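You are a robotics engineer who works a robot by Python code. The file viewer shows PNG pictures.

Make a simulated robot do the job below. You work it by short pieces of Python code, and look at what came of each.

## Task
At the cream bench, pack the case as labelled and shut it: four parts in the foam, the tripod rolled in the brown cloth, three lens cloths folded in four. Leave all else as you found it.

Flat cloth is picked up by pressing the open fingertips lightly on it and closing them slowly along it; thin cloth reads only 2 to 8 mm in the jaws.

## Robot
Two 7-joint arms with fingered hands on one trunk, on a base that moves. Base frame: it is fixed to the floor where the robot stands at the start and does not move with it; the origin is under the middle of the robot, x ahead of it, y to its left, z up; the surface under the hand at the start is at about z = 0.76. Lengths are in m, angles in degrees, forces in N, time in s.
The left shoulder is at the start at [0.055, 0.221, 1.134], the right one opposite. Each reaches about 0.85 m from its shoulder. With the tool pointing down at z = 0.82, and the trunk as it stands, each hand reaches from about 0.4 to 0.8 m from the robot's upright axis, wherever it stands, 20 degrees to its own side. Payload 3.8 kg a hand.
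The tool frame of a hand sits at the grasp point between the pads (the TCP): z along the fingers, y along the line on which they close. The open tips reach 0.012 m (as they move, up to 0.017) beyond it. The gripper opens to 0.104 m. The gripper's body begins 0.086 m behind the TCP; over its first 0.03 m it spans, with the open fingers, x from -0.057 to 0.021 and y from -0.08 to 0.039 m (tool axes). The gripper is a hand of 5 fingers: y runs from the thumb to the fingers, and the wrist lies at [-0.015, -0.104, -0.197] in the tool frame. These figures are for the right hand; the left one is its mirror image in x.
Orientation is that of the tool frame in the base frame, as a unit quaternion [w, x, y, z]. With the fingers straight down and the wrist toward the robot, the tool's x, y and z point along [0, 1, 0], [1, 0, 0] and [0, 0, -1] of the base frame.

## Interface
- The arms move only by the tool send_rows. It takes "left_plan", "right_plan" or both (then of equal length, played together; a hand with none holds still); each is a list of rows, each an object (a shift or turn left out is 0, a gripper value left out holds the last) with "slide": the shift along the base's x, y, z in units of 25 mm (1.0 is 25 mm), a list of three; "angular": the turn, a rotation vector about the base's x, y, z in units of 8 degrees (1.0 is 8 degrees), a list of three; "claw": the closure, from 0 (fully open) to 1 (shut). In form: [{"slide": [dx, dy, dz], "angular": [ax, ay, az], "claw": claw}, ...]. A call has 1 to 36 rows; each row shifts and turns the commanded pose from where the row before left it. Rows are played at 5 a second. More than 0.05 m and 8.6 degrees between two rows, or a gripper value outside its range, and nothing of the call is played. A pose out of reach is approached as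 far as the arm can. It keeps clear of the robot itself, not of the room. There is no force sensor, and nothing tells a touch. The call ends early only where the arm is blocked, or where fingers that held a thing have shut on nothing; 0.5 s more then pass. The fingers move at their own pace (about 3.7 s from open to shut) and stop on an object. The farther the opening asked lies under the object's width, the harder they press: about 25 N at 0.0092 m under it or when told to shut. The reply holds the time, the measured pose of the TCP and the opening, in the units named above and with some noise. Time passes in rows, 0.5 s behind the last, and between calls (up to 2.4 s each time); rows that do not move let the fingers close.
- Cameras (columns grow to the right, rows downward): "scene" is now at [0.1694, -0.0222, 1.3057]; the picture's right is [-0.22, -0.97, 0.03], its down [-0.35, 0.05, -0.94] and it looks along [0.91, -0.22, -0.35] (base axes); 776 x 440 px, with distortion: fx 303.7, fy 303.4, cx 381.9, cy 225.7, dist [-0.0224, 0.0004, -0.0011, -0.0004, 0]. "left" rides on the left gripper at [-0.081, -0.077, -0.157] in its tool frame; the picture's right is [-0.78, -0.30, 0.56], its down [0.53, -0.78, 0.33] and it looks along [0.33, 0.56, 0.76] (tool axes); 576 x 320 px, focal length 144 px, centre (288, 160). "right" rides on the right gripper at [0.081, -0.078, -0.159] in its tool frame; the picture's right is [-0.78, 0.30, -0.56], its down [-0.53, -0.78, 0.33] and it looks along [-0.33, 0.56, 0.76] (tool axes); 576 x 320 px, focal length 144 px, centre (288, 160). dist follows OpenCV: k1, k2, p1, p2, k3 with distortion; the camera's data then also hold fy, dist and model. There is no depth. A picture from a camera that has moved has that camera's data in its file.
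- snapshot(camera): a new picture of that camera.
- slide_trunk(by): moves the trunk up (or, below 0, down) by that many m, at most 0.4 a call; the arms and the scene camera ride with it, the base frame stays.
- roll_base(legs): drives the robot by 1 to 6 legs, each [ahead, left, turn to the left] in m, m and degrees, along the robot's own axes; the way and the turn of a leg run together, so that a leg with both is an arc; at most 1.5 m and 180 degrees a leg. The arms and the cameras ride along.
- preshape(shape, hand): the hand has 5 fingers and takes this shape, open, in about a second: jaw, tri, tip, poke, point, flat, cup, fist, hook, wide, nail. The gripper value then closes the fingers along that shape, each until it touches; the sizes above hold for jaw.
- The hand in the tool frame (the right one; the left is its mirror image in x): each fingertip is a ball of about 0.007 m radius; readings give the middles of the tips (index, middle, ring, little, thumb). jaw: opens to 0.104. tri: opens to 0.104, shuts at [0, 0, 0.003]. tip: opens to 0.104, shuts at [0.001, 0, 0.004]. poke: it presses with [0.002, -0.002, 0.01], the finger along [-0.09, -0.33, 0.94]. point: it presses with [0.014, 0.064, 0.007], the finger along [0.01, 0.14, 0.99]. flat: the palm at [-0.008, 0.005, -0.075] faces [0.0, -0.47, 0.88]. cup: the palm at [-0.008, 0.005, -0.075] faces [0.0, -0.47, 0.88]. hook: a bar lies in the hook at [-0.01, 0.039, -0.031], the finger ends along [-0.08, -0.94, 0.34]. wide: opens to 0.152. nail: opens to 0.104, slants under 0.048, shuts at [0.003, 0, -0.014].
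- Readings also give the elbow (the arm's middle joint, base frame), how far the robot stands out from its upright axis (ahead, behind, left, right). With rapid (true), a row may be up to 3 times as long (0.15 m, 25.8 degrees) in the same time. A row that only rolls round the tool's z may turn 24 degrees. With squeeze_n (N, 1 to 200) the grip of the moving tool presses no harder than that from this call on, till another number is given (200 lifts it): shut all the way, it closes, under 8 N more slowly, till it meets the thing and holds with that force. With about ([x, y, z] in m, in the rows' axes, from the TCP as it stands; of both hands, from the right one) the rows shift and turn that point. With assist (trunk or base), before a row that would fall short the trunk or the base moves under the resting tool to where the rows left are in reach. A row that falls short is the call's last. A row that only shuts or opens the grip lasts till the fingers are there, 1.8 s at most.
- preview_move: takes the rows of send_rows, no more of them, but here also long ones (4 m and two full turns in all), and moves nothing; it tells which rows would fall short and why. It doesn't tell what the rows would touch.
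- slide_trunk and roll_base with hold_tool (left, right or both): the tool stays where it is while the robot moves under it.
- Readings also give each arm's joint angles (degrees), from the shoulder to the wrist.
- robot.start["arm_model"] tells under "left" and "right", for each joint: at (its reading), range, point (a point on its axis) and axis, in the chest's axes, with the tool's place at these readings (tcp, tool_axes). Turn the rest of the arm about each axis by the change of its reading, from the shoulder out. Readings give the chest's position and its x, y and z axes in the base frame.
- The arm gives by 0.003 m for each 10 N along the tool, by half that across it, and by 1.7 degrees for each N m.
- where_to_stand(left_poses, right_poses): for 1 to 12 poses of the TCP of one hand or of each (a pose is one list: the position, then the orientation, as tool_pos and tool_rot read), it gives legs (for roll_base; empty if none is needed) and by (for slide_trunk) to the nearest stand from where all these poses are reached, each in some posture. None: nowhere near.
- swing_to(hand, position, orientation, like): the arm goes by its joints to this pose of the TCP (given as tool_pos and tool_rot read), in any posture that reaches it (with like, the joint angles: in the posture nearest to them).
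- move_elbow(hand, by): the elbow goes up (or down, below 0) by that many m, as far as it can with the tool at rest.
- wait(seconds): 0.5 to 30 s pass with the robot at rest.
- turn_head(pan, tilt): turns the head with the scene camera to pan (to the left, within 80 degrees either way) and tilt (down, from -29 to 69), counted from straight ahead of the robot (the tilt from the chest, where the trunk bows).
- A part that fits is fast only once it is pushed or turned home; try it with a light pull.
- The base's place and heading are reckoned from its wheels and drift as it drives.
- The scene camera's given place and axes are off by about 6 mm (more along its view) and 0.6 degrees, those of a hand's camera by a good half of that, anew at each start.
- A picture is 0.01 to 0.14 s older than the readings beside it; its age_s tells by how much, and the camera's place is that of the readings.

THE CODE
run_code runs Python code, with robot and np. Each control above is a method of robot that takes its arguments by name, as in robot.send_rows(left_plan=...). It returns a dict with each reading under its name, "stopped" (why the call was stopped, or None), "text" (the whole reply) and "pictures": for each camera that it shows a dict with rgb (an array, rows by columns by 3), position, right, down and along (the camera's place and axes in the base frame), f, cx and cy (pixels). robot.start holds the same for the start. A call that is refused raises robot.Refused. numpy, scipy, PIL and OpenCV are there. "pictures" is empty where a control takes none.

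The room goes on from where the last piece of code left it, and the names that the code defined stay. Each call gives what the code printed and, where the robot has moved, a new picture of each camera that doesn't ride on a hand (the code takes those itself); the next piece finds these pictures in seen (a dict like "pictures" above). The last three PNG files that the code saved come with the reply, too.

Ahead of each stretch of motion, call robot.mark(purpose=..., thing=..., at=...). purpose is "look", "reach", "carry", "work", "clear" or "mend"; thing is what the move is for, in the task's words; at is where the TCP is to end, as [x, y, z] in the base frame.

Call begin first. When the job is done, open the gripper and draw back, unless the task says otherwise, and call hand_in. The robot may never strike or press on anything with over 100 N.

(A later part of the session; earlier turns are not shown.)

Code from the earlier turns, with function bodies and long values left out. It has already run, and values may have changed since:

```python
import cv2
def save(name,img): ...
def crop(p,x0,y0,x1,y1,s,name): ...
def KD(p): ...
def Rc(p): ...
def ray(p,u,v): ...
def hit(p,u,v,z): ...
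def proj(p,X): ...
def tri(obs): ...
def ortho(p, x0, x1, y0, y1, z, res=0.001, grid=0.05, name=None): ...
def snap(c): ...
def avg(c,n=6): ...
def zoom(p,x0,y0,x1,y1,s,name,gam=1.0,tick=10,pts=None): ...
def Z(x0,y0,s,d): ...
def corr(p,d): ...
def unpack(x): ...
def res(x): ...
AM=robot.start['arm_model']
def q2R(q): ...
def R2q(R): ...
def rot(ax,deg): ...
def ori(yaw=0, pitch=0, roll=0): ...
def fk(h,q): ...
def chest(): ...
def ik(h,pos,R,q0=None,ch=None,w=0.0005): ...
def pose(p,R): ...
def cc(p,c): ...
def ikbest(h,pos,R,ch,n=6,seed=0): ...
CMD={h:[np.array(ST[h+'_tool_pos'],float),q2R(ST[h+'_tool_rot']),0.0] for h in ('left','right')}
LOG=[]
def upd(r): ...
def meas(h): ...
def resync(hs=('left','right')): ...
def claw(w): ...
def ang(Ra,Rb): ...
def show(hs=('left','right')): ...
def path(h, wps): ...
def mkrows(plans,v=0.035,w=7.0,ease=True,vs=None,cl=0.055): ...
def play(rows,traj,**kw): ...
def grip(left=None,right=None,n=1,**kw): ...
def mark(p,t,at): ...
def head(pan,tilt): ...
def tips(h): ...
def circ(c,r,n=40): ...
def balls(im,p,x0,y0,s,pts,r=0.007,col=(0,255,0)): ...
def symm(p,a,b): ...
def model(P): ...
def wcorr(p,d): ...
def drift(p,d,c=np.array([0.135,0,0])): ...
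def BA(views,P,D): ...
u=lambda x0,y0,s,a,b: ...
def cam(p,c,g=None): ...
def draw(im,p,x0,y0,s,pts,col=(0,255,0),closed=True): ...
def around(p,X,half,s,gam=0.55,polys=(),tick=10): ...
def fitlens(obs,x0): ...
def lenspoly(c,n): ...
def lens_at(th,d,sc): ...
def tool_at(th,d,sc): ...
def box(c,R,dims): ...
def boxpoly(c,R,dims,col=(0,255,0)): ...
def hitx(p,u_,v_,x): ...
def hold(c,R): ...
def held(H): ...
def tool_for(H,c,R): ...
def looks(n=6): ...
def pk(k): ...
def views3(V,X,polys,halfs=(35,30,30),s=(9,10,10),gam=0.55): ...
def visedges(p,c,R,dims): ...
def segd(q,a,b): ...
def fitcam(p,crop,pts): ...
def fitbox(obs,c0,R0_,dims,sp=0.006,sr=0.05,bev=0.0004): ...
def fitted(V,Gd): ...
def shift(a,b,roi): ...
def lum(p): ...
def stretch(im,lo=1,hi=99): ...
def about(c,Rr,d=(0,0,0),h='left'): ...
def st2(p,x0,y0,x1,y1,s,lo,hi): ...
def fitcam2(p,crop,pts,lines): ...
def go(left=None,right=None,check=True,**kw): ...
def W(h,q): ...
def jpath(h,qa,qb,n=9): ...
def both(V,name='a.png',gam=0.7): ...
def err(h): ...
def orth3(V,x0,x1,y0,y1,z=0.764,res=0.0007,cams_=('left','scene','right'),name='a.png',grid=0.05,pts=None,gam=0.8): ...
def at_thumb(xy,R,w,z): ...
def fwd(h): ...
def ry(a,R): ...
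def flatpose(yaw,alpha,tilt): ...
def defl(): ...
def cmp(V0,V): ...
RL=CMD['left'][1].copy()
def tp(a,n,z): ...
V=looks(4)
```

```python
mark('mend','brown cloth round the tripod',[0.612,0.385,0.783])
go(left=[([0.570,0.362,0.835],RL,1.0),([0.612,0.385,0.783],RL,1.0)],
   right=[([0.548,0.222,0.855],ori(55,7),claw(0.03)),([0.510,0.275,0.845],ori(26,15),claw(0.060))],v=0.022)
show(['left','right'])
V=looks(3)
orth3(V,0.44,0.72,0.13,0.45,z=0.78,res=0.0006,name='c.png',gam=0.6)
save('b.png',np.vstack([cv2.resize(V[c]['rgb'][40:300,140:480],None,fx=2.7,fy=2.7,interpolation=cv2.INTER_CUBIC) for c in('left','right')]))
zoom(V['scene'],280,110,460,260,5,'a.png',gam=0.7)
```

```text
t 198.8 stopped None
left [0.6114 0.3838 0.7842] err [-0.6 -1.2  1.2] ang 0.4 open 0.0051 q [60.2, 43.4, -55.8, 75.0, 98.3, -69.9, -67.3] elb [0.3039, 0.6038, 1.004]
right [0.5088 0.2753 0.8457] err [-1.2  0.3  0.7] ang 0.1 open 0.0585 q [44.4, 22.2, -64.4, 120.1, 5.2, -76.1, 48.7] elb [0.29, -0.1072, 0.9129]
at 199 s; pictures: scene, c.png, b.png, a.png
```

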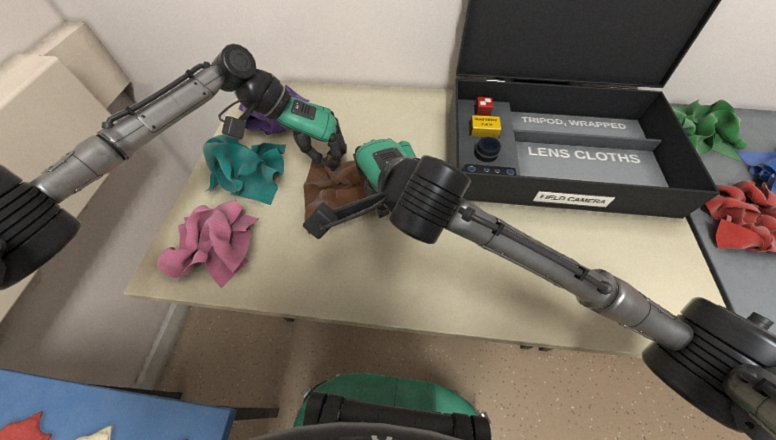

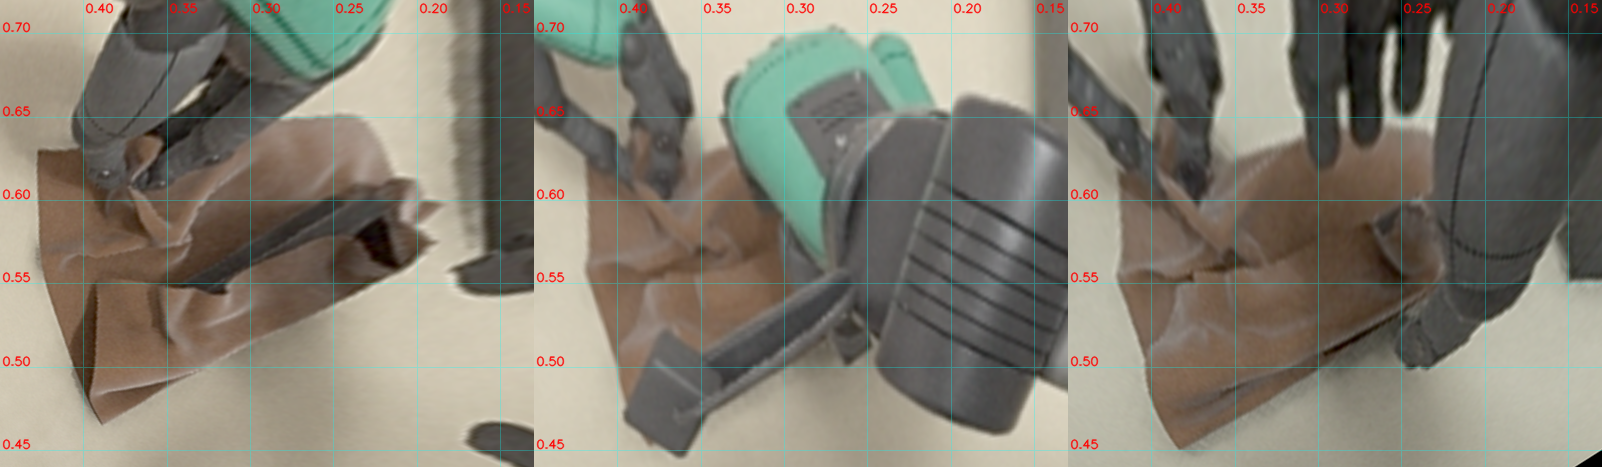

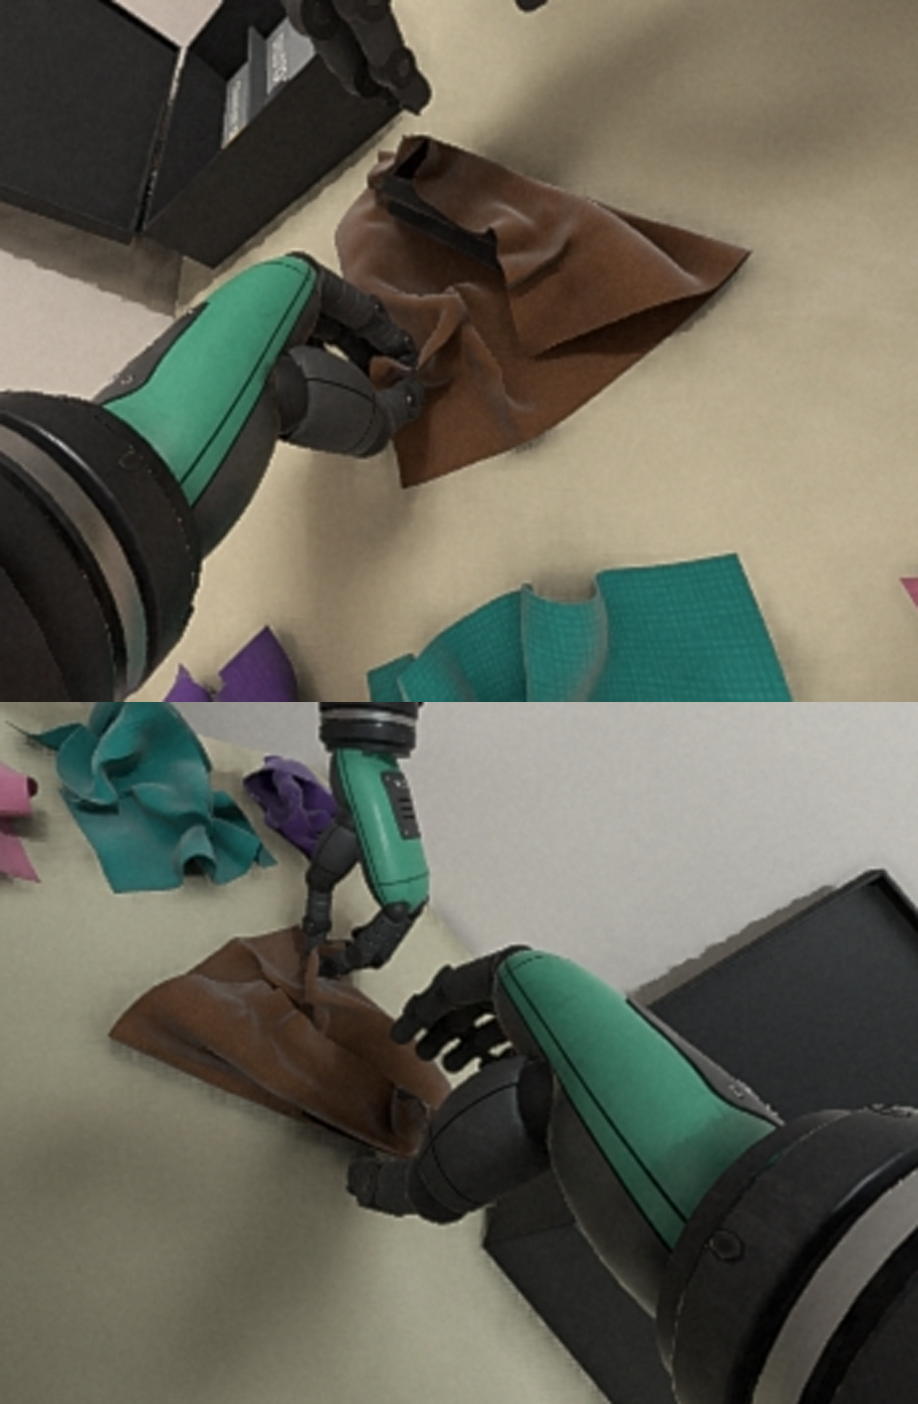

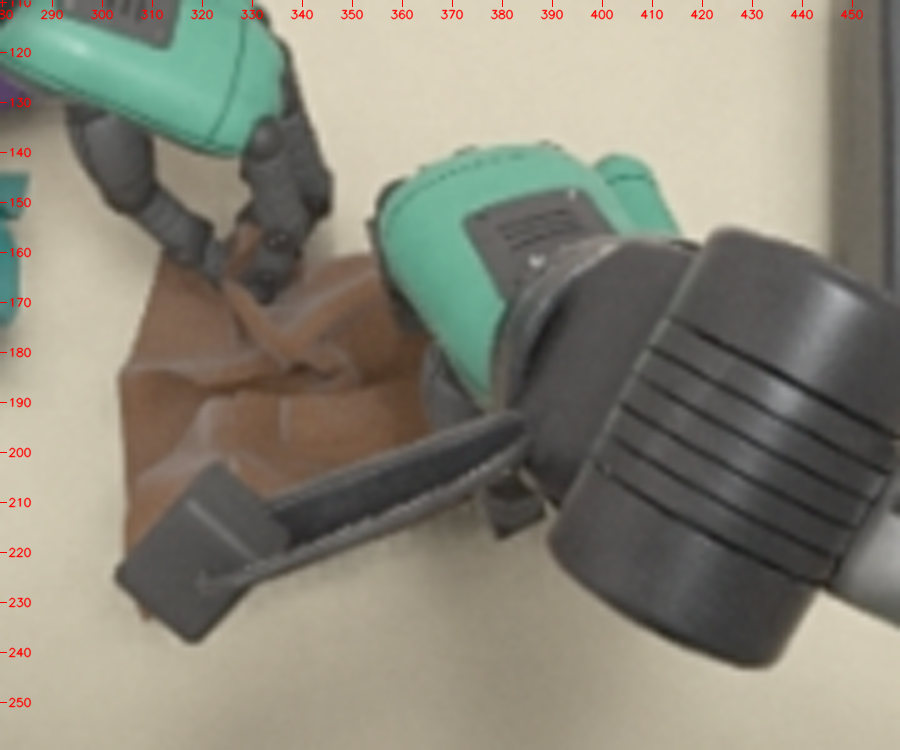

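```python
zoom(V['left'],255,80,425,230,6,'a.png',gam=0.5)
zoom(V['right'],175,115,315,220,7,'b.png',gam=0.55)
```

```text
at 199 s; pictures: a.png, b.png
```

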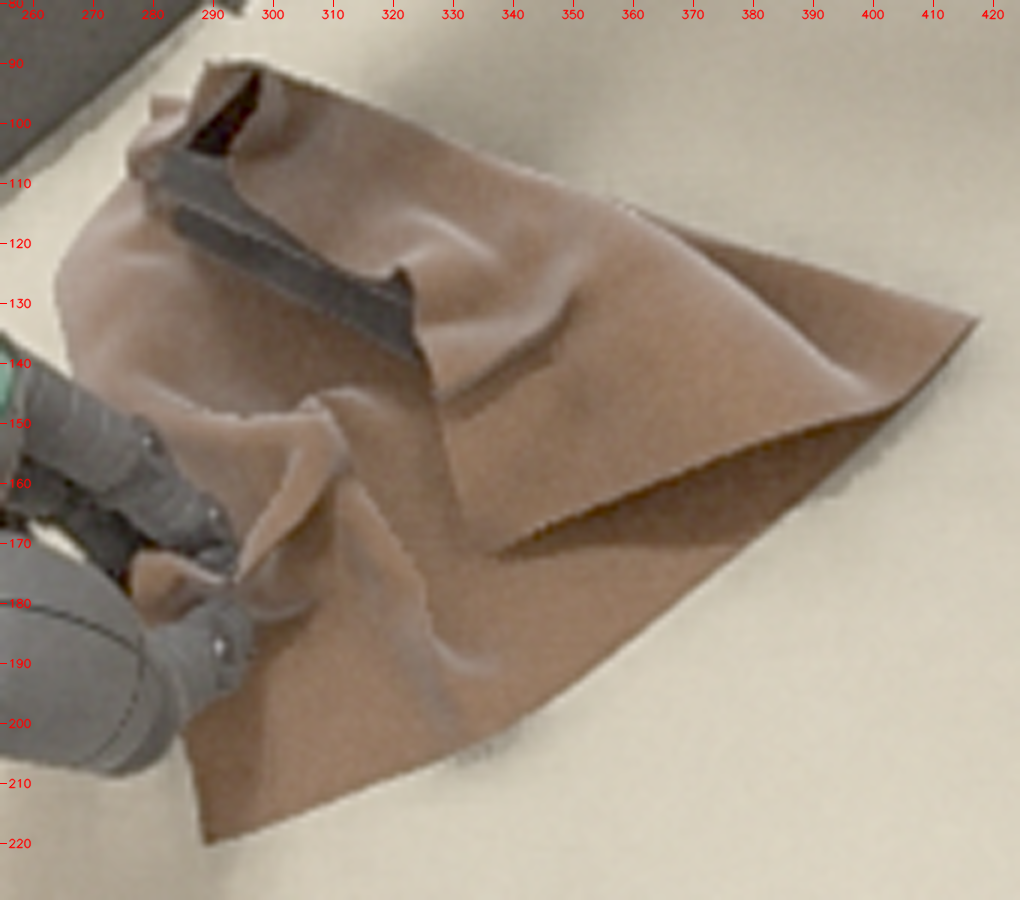

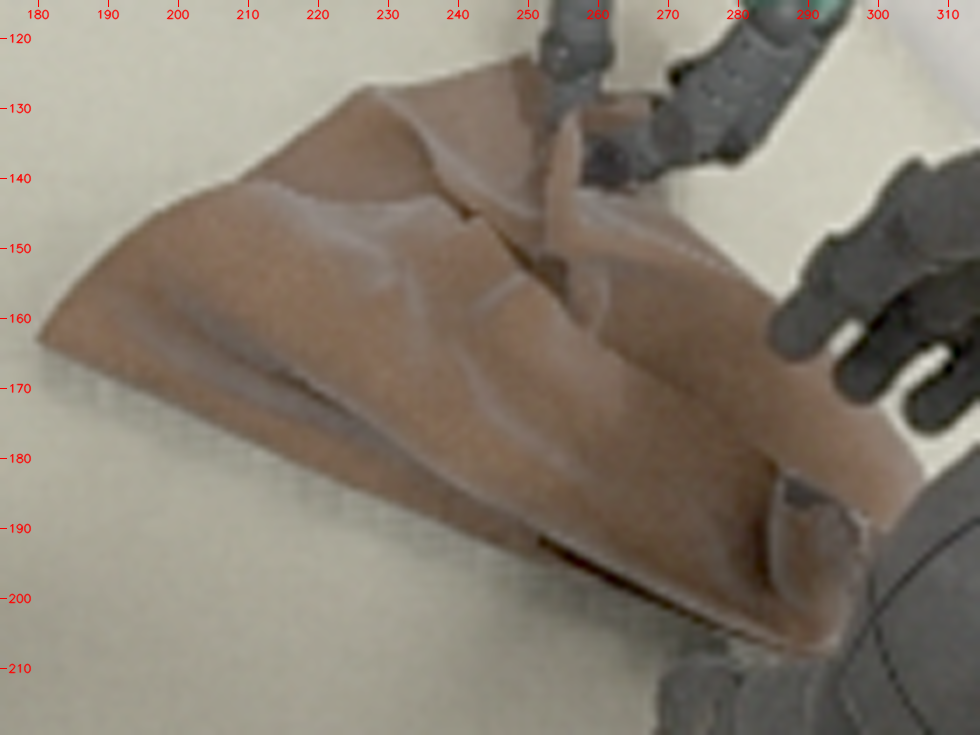

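```python
pl_=cam(V['left'],'left');pr_=cam(V['right'],'right')
print('cam',pl_['position'])
for nm,(a,b),z in(('bot R',(284,119),0.765),('bot L',(324,140),0.765),('mid R',(284,113.5),0.775),('mid L',(321,133),0.775),('top R',(281,104),0.79),('top L',(322,128),0.79)):
    print(nm,np.round(hit(pl_,a,b,z),4))
print(tri([(pl_,321,124),(pr_,243,145)]))
print(tri([(pl_,298,91),(pr_,286,182)]))
print(tri([(pl_,417,133),(pr_,180,163)]))
zoom(V['left'],270,85,340,150,14,'a.png',gam=0.45,tick=5)
```

```text
cam [0.522  0.4632 0.9452]
bot R [0.6086 0.2367 0.765 ]
bot L [0.5522 0.3313 0.765 ]
mid R [0.6009 0.2355 0.775 ]
mid L [0.5505 0.3247 0.775 ]
top R [0.595  0.2268 0.79  ]
top L [0.5442 0.3302 0.79  ]
(array([0.5318, 0.3575, 0.8186]), [array([8.7, 1.7]), array([ 6.1, -0.9])])
(array([0.5483, 0.2717, 0.817 ]), [array([1.7, 0.6]), array([ 1.5, -0.5])])
(array([0.4589, 0.3863, 0.7682]), [array([5. , 0.3]), array([3.4, 0.6])])
at 199 s; pictures: a.png
```

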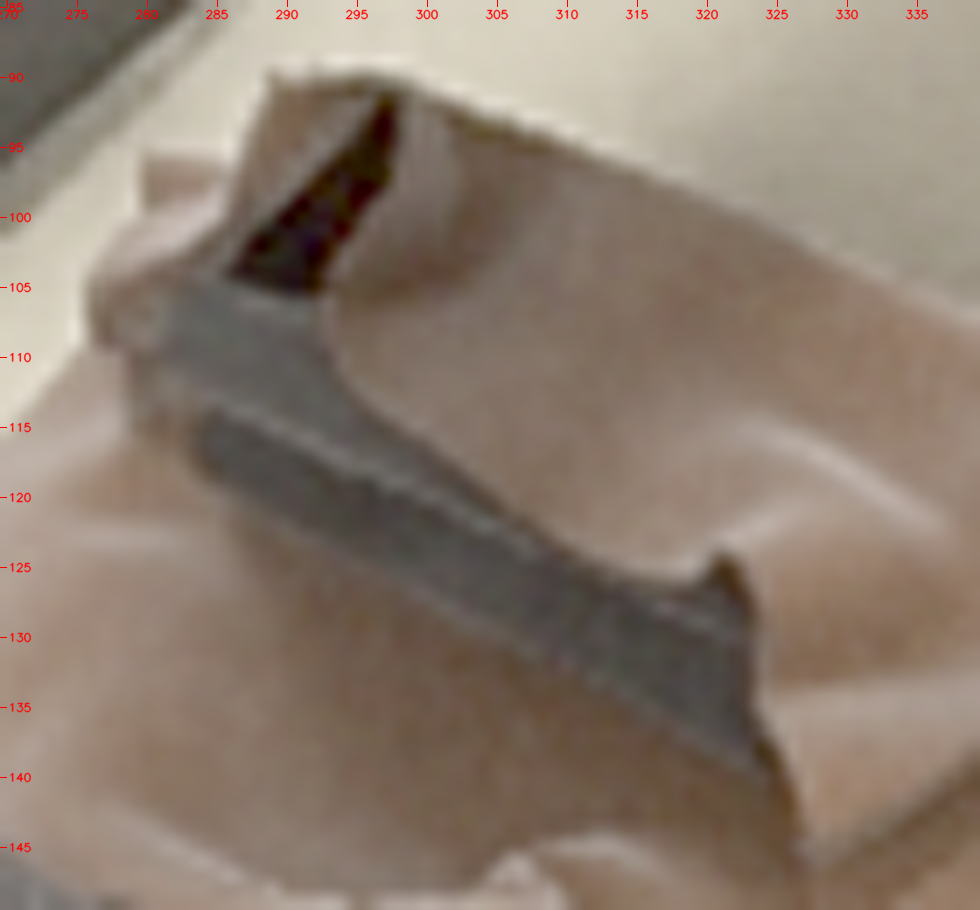

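```python
ct=np.array([0.553,0.303,0]);nh=np.array([np.cos(np.radians(31)),np.sin(np.radians(31)),0])
g=ct-0.012*nh+[0,0,0.778]
mark('reach','tripod in the brown cloth',g)
go(left=[([0.625,0.391,0.783],RL,1.0),([0.632,0.395,0.783],RL,1.0)],
   right=[(g+[0,0,0.035],ori(31,7),claw(0.066)),(g,ori(31,5),claw(0.066))],v=0.015)
show(['left','right'])
V=looks(3)
zoom(V['left'],245,70,425,230,5,'a.png',gam=0.5)
zoom(V['right'],150,90,340,250,5,'b.png',gam=0.55)
```

```text
t 200.7 stopped None
left [0.6317 0.394  0.7835] err [-0.3 -1.   0.5] ang 0.3 open 0.0051 q [62.5, 40.1, -55.4, 67.4, 98.5, -72.2, -71.2] elb [0.317, 0.591, 1.0051]
right [0.5421 0.297  0.7782] err [-0.6  0.2  0.2] ang 0.2 open 0.0647 q [47.5, 15.4, -64.7, 100.7, 16.0, -68.7, 39.2] elb [0.306, -0.0731, 0.9161]
at 201 s; pictures: scene, a.png, b.png
```

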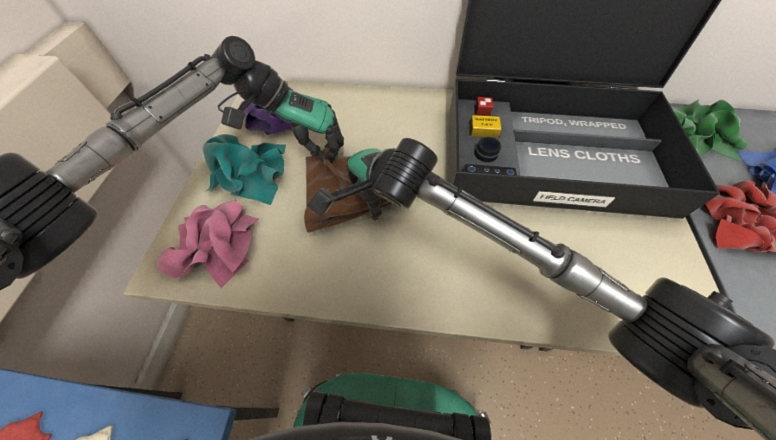

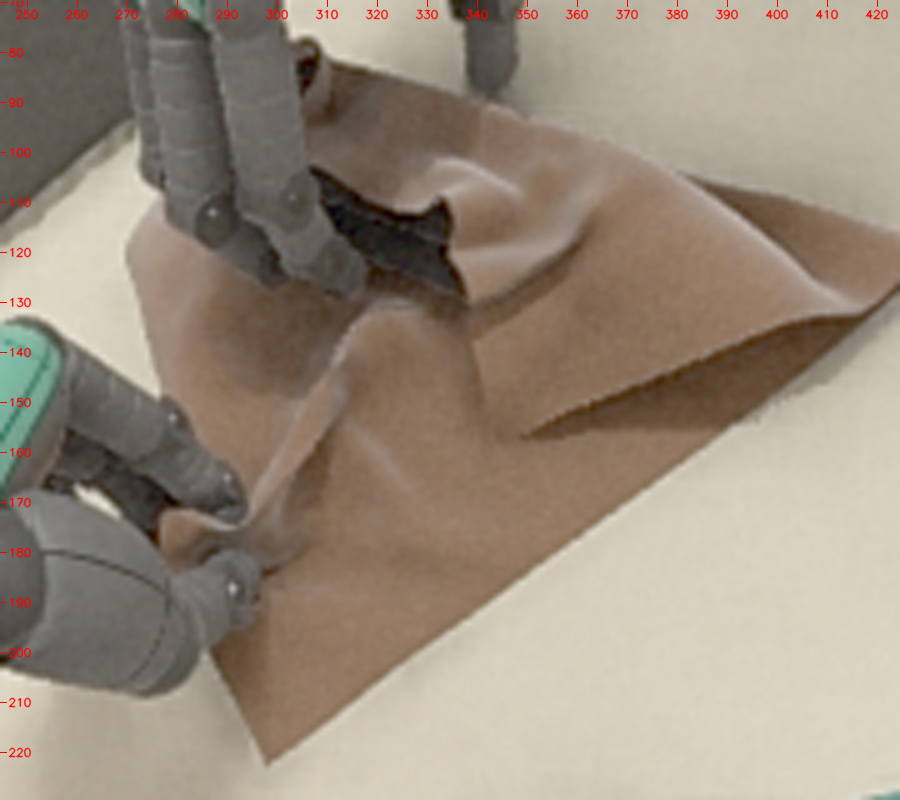

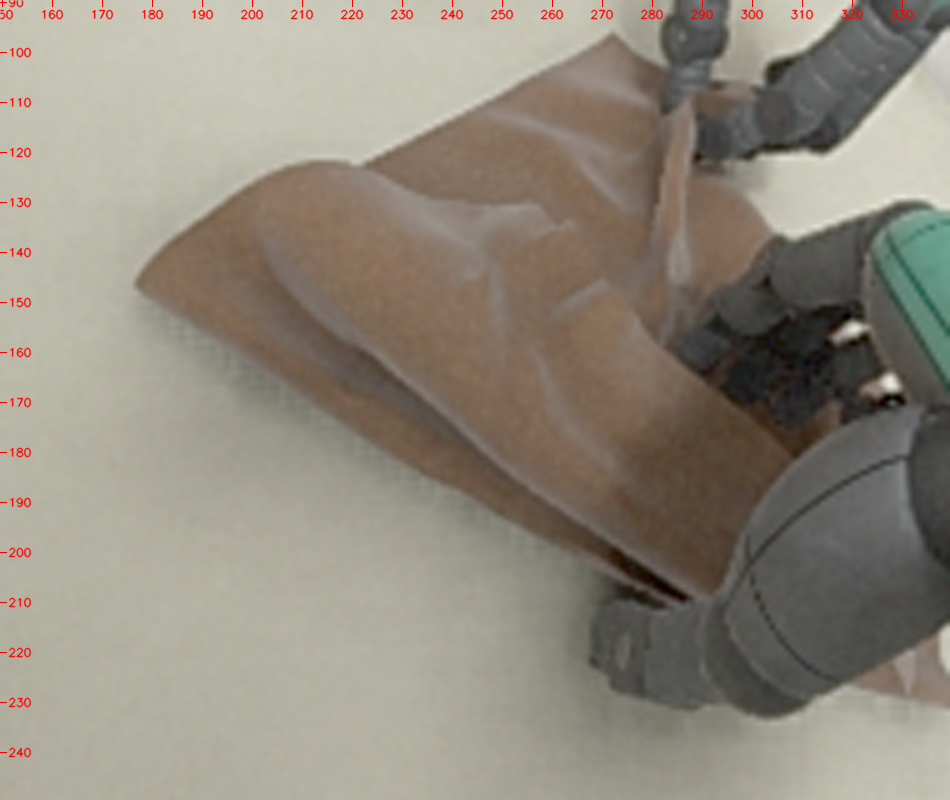

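```python
pL=CMD['left'][0]+np.array([0.040,0.016,0])
mark('work','brown cloth round the tripod',pL)
go(left=[(pL,RL,1.0)],v=0.010)
show(['left','right'])
V=looks(3)
zoom(V['left'],245,50,435,230,5,'a.png',gam=0.5)
zoom(V['right'],150,80,360,250,5,'b.png',gam=0.55)
```

```text
t 202.4 stopped None
left [0.6717 0.4094 0.7843] err [-0.3 -1.6  1.3] ang 0.4 open 0.0047 q [68.6, 31.8, -54.9, 48.8, 98.2, -76.5, -80.0] elb [0.3491, 0.554, 1.017]
right [0.5421 0.2972 0.7785] err [-0.6  0.4  0.5] ang 0.4 open 0.0651 q [47.5, 15.4, -64.7, 100.7, 16.0, -68.7, 39.2] elb [0.306, -0.0731, 0.9161]
at 202 s; pictures: scene, a.png, b.png
```

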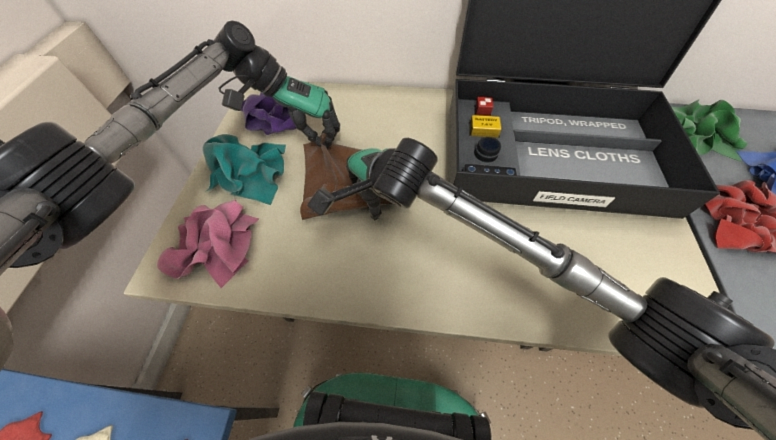

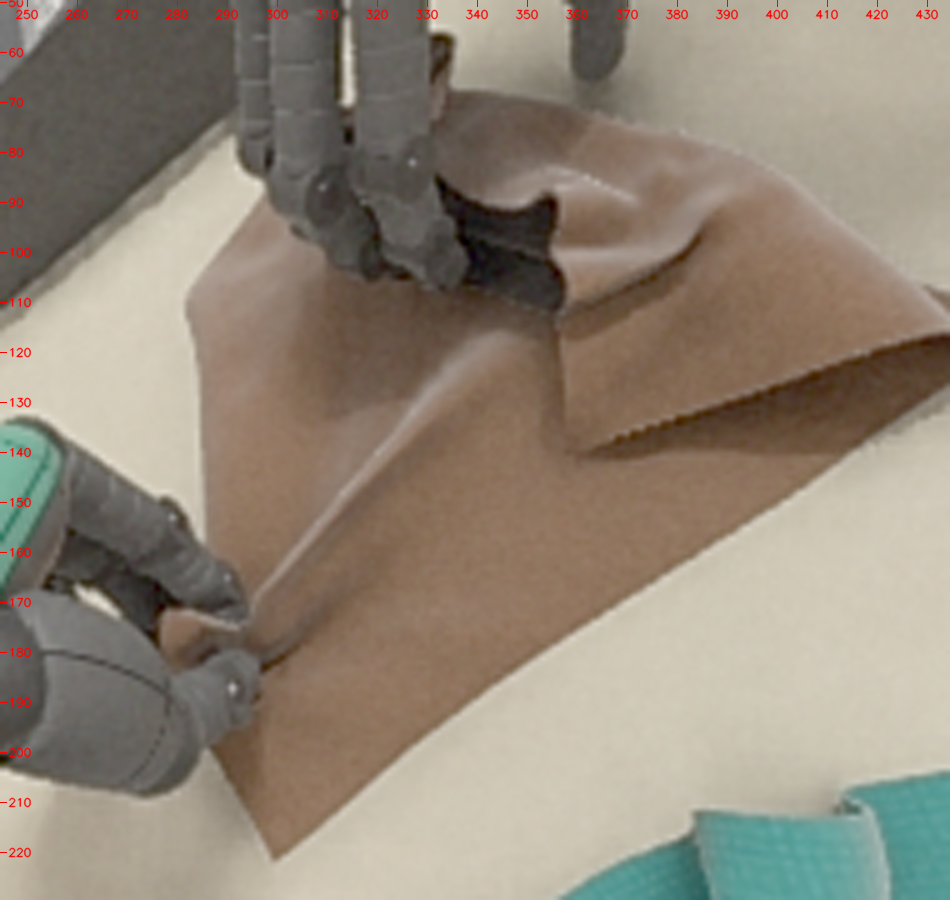

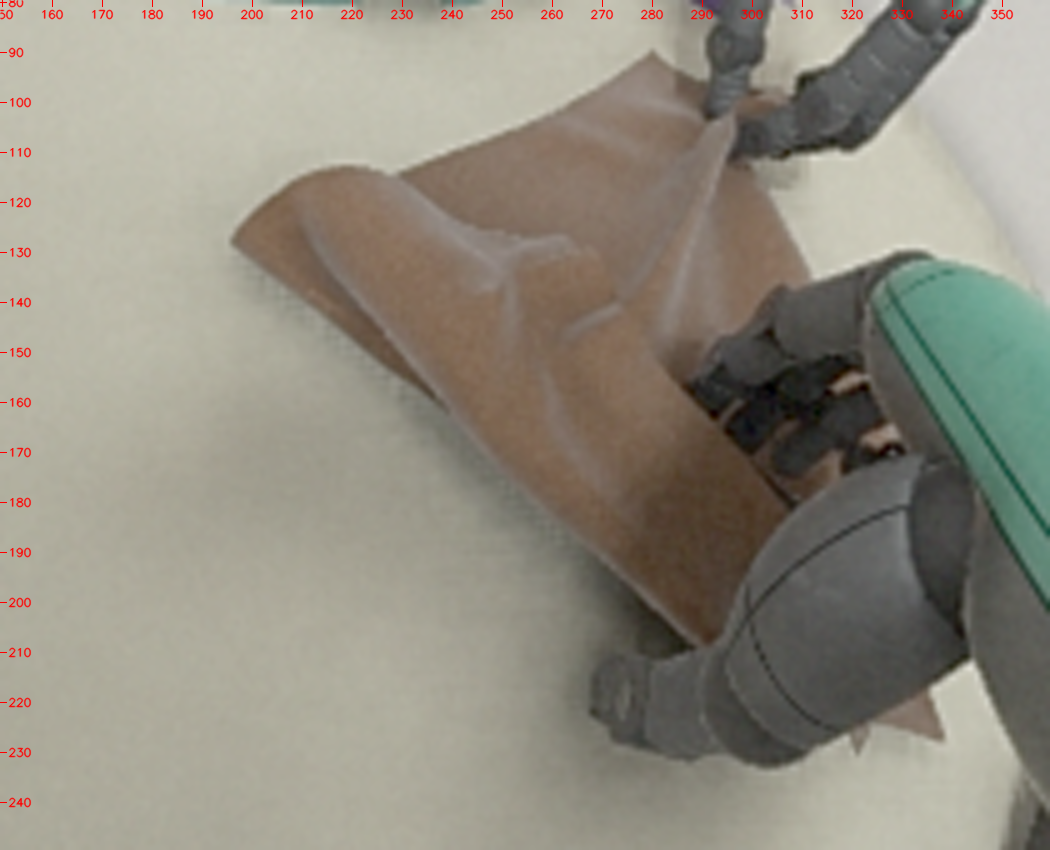

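```python
g1=ct+0.005*nh+[0,0,0.778]
mark('reach','tripod in the brown cloth',g1)
go(right=[(g1,ori(31,10),claw(0.030))],left=[(pL,RL,claw(0.02))],cl=0.05,ease=False,squeeze_n=15)
pLup=np.array([0.60,0.50,0.93])
mark('clear','brown cloth',pLup)
go(right=[(g1,ori(31,10),0.9),(g1,ori(31,10),1.0)],left=[(pL+[0,0.005,0.04],RL,claw(0.028)),(pLup,ori(-70,5),claw(0.04))],squeeze_n=15)
show(['left','right'])
V=looks(3)
zoom(V['left'],200,30,420,230,5,'a.png',gam=0.5)
zoom(V['right'],150,80,360,250,5,'b.png',gam=0.55)
```

```text
t 206.7 stopped None
left [0.5998 0.4985 0.9313] err [-0.2 -1.5  1.3] ang 0.2 open 0.0378 q [63.8, 62.6, -44.8, 85.0, 107.6, -76.9, -56.2] elb [0.252, 0.6701, 1.0631]
right [0.5568 0.3065 0.7821] err [-0.5  0.9  4.1] ang 0.4 open 0.0242 q [47.8, 15.3, -65.6, 99.4, 12.4, -63.8, 40.9] elb [0.3071, -0.072, 0.916]
at 207 s; pictures: scene, a.png, b.png
```

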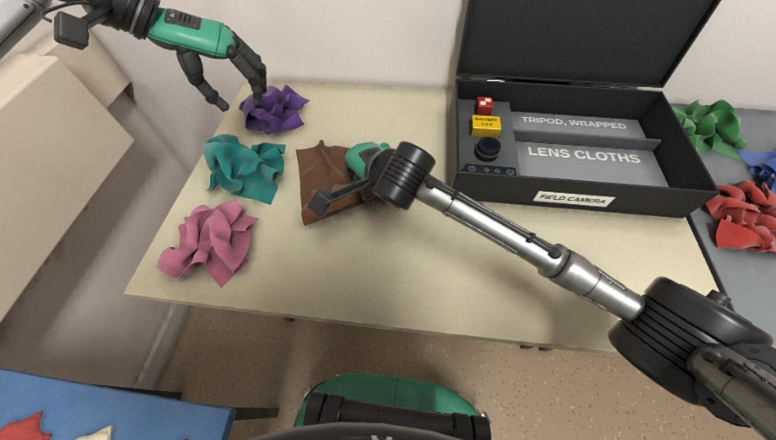

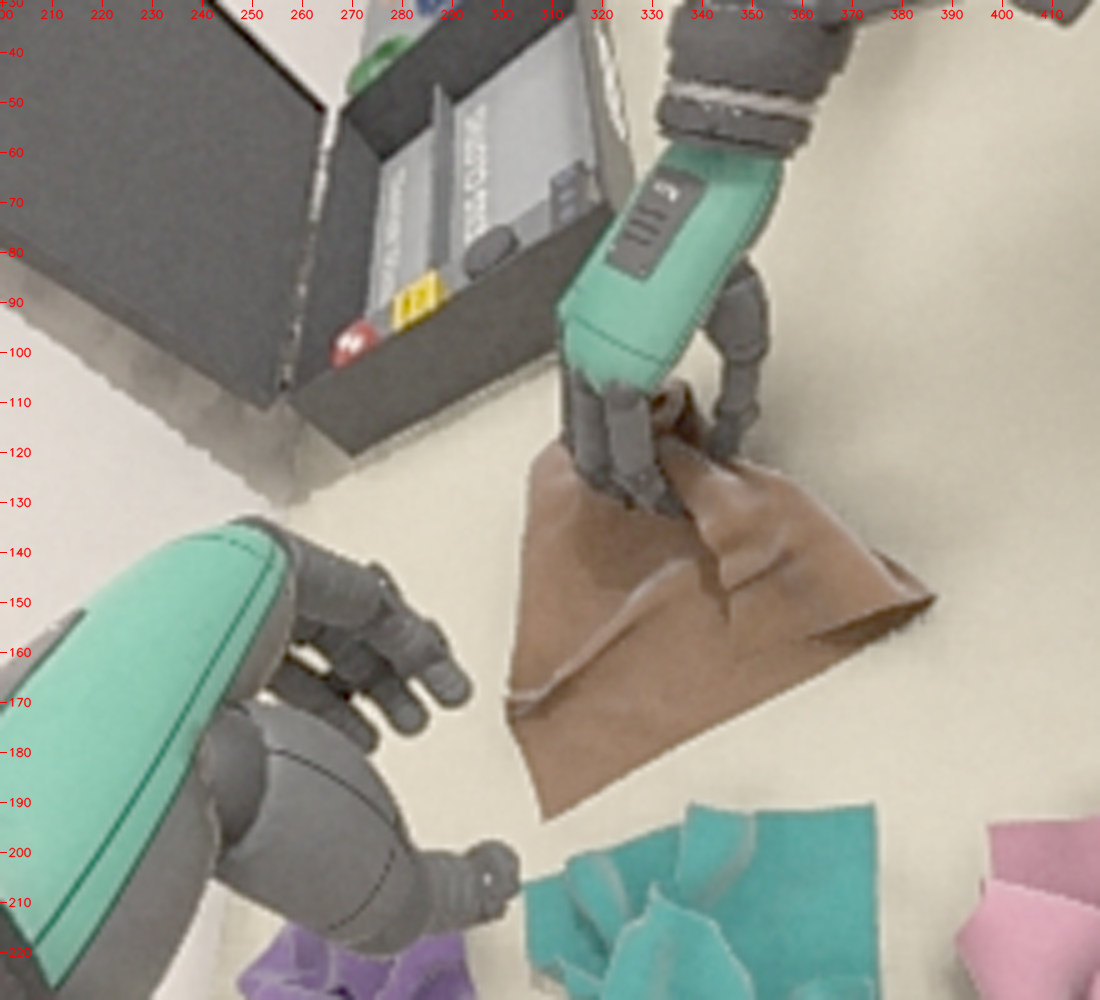

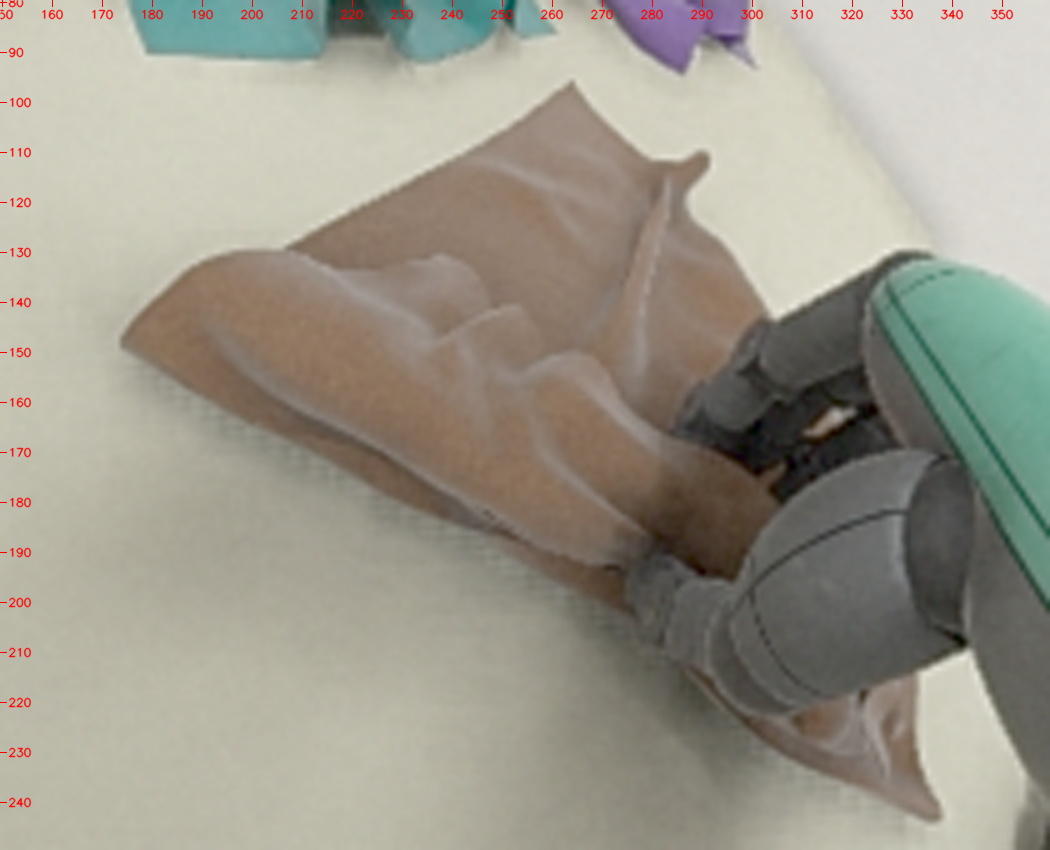

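```python
e1=np.array([0.505,0.275,0.792])
mark('work','tripod in the brown cloth',e1)
W=[((g1+e1)/2+[0,0,0.010],ori(28,-20),1.0),(e1,ori(25,-52),1.0)]
go(right=W,pv=True)
go(right=W,w=6.5,squeeze_n=15)
show(['right'])
V=looks(3)
zoom(V['left'],240,50,420,210,6,'a.png',gam=0.5)
zoom(V['scene'],280,120,460,270,5,'b.png',gam=0.6)
zoom(V['right'],150,80,380,280,4,'c.png',gam=0.55)
```

```text
preview 10 rows: every row is in reach
right fingertips at the last pose, as now bent (base frame): [[0.51, 0.284, 0.774], [0.518, 0.27, 0.773], [0.528, 0.256, 0.775], [0.54, 0.244, 0.787], [0.494, 0.271, 0.803]]
t 209.7 stopped None
right [0.504  0.2754 0.7922] err [-1.   0.4  0.2] ang 0.1 open 0.0117 q [72.1, -9.7, -68.5, 47.4, 60.4, -102.9, 28.0] elb [0.3739, 0.0549, 1.016]
at 210 s; pictures: scene, a.png, b.png, c.png
```

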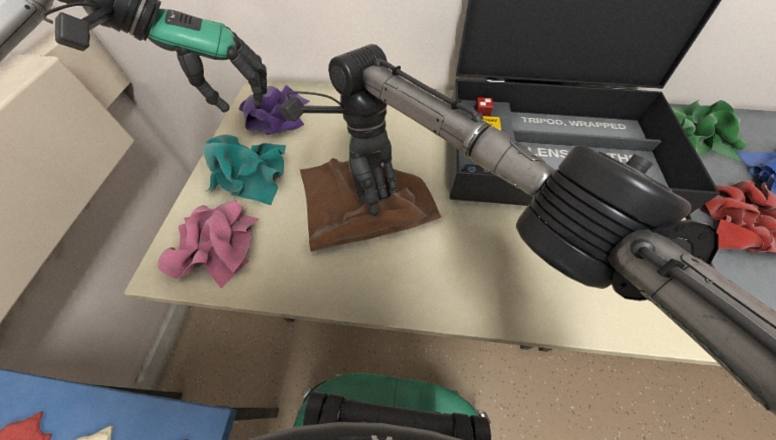

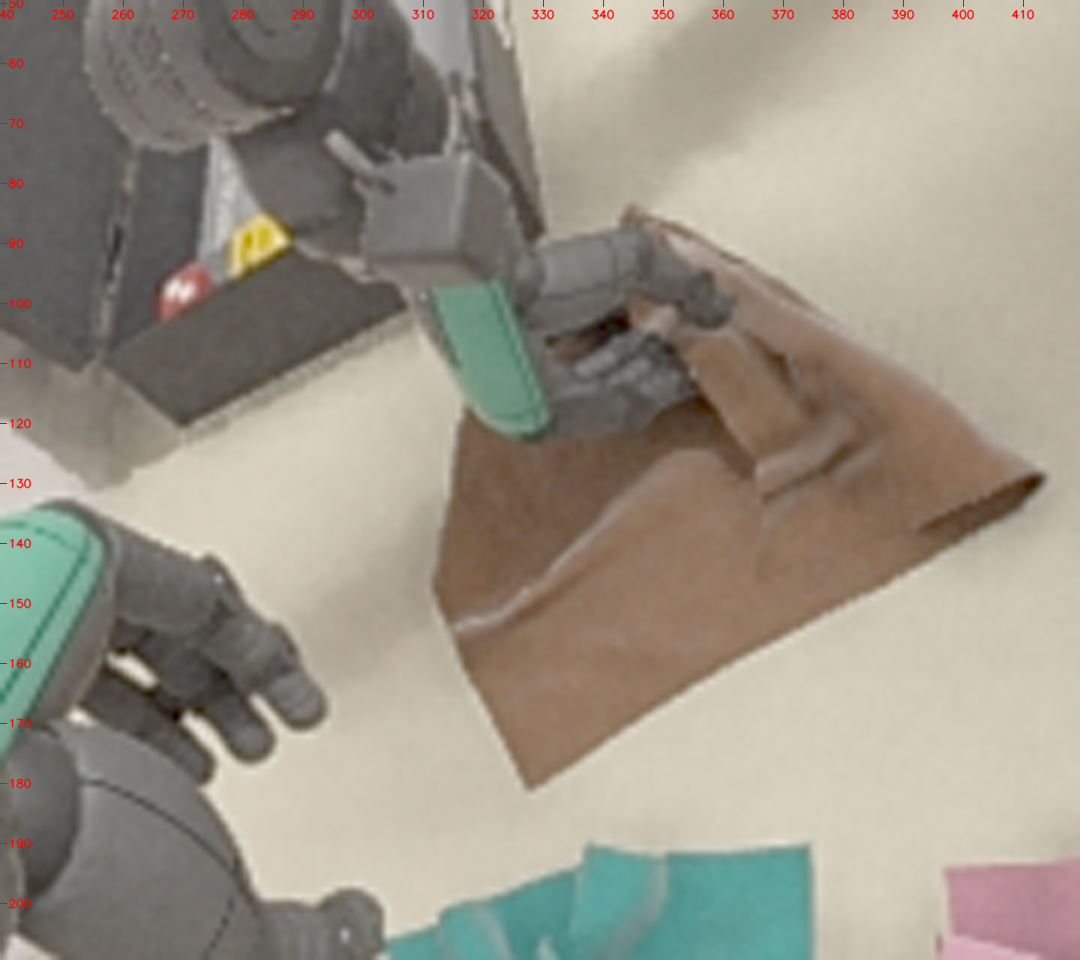

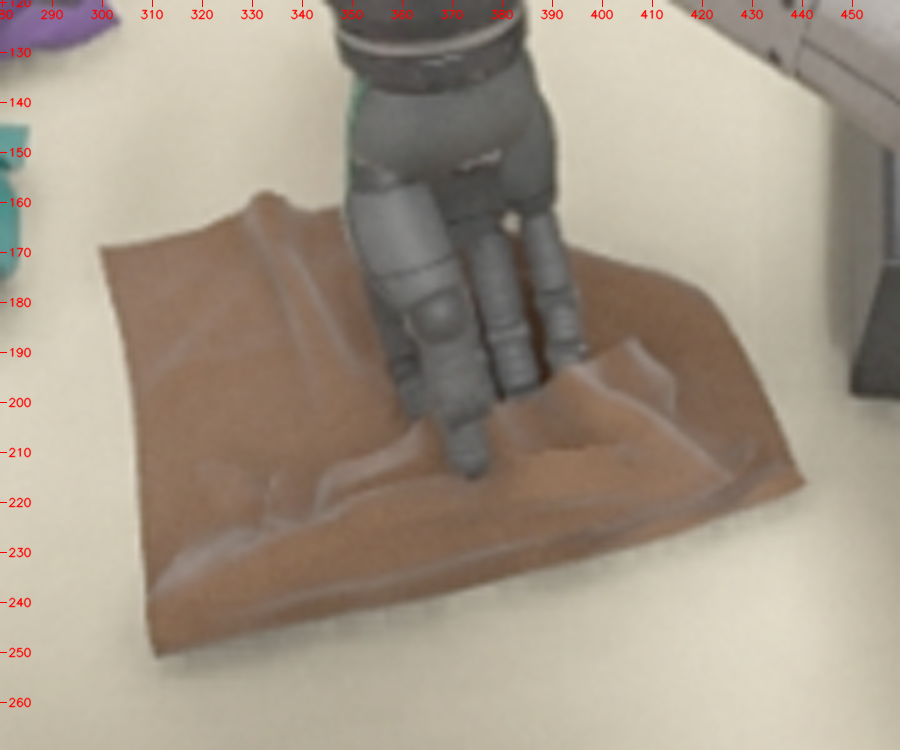

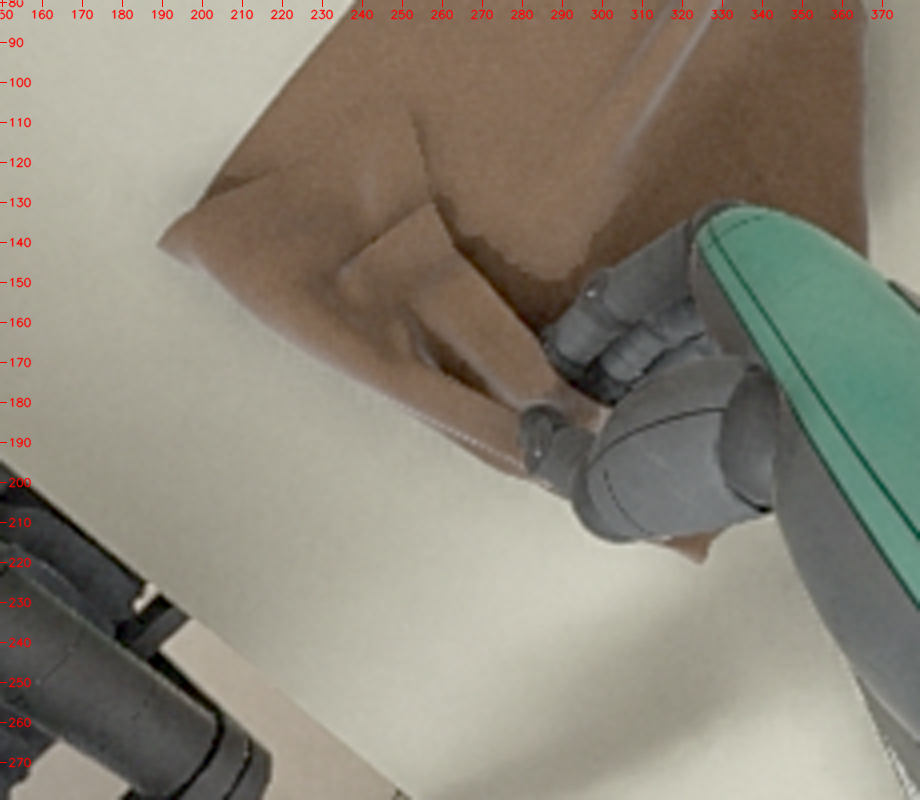

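```python
import re
print(len(LOG));print(LOG[-1])
for i,t in enumerate(LOG):
    tm=re.search(r'time[^0-9]*([0-9.]+)',t);op=re.findall(r'opening[^0-9-]*(-?[0-9.]+)',t)
    print(i,tm.group(1) if tm else None,op,end=' | ')
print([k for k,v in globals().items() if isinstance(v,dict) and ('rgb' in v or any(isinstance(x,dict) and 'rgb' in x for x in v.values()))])
```

```text
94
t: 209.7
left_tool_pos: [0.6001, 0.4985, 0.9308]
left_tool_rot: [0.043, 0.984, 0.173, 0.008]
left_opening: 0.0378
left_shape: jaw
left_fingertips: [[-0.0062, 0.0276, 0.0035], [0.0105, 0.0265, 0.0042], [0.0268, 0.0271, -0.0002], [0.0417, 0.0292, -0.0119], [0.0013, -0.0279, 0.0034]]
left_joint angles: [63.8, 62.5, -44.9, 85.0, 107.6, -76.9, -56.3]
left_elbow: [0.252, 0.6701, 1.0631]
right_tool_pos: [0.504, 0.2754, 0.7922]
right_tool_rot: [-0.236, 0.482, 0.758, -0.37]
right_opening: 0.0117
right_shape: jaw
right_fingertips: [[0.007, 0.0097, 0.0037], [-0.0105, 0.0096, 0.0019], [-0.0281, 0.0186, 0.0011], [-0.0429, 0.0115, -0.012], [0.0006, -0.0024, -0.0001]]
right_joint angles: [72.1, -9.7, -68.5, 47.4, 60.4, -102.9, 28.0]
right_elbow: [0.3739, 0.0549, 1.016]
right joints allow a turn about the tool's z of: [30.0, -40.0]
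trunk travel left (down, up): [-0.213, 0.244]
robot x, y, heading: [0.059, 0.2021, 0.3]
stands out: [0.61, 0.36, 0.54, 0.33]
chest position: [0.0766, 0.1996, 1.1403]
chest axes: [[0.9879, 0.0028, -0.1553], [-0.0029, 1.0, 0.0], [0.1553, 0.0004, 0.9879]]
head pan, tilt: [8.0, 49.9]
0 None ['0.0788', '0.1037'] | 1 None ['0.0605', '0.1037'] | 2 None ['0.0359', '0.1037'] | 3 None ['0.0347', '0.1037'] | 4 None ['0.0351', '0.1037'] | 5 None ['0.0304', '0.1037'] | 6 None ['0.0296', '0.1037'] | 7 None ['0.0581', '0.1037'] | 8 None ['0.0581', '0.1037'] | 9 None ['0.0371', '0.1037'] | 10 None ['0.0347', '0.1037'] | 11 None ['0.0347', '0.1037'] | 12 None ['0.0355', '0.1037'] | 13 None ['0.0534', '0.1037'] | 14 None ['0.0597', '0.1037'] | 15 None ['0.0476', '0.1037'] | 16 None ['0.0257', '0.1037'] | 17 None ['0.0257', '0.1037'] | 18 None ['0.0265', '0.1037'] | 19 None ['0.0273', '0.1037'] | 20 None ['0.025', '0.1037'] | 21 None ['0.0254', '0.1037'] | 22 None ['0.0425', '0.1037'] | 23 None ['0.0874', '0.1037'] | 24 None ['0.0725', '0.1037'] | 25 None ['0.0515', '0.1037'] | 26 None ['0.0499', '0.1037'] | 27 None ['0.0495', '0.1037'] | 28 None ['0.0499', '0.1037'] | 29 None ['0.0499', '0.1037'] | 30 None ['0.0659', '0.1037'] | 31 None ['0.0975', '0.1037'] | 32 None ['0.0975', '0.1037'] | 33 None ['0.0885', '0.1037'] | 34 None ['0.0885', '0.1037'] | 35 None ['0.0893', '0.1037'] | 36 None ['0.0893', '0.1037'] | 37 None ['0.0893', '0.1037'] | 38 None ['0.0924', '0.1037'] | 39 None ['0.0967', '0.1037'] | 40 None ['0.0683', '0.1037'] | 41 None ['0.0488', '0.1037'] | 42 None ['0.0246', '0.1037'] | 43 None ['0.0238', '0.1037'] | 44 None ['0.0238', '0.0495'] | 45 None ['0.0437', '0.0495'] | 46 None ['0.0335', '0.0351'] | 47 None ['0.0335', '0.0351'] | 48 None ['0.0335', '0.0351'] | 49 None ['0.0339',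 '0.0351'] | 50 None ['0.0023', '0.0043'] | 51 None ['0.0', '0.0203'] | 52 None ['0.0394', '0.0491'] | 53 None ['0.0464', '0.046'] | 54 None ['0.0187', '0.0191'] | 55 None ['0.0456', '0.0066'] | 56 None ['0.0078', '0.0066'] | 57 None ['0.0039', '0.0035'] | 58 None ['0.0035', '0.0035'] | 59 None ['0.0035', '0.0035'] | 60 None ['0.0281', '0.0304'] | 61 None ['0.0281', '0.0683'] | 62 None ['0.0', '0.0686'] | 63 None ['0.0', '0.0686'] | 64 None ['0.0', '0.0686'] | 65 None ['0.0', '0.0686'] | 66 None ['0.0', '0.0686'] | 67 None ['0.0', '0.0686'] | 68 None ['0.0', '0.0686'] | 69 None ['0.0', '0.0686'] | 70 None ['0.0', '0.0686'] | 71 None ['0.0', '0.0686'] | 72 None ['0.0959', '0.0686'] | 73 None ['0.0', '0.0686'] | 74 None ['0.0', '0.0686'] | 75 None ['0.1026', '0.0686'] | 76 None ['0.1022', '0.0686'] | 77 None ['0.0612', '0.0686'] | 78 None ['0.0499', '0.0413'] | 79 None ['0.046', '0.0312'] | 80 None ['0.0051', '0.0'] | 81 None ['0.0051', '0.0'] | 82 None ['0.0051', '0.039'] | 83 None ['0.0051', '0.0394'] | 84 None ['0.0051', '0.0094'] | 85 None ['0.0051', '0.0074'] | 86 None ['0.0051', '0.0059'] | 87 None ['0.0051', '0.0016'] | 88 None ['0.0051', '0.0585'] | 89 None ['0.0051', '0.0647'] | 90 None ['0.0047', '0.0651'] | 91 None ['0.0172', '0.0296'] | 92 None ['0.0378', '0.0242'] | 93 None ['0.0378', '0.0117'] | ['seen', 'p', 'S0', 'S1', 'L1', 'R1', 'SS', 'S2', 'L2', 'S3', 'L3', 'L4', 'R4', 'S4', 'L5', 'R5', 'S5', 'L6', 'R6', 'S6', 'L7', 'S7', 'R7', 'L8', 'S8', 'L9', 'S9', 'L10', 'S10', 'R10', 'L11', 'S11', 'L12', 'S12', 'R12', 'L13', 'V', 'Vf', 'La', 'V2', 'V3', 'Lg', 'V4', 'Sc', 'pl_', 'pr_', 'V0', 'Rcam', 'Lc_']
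at 210 s; pictures: none, as the robot has not moved
```

```python
ims=[]
for k in ['S0','S1','L9','L10','L11','L12','L13','R12','S12']:
    q=globals()[k];q=q if 'rgb' in q else q.get('left')
    im=cv2.resize(q['rgb'],(576,320)).copy();cv2.putText(im,k,(5,20),0,0.7,(255,0,0),2);ims.append(im)
save('a.png',np.vstack([np.hstack(ims[i:i+3]) for i in(0,3,6)]))
ims=[]
for k in ['Vf','V0','V2','V3','V4']:
    for c,q in globals()[k].items():
        if isinstance(q,dict) and 'rgb' in q:
            im=cv2.resize(q['rgb'],(576,320)).copy();cv2.putText(im,k+c,(5,20),0,0.7,(255,0,0),2);ims.append(im)
while len(ims)%3: ims.append(ims[-1]*0)
save('b.png',np.vstack([np.hstack(ims[i:i+3]) for i in range(0,len(ims),3)]))
```

```text
at 210 s; pictures: a.png, b.png
```

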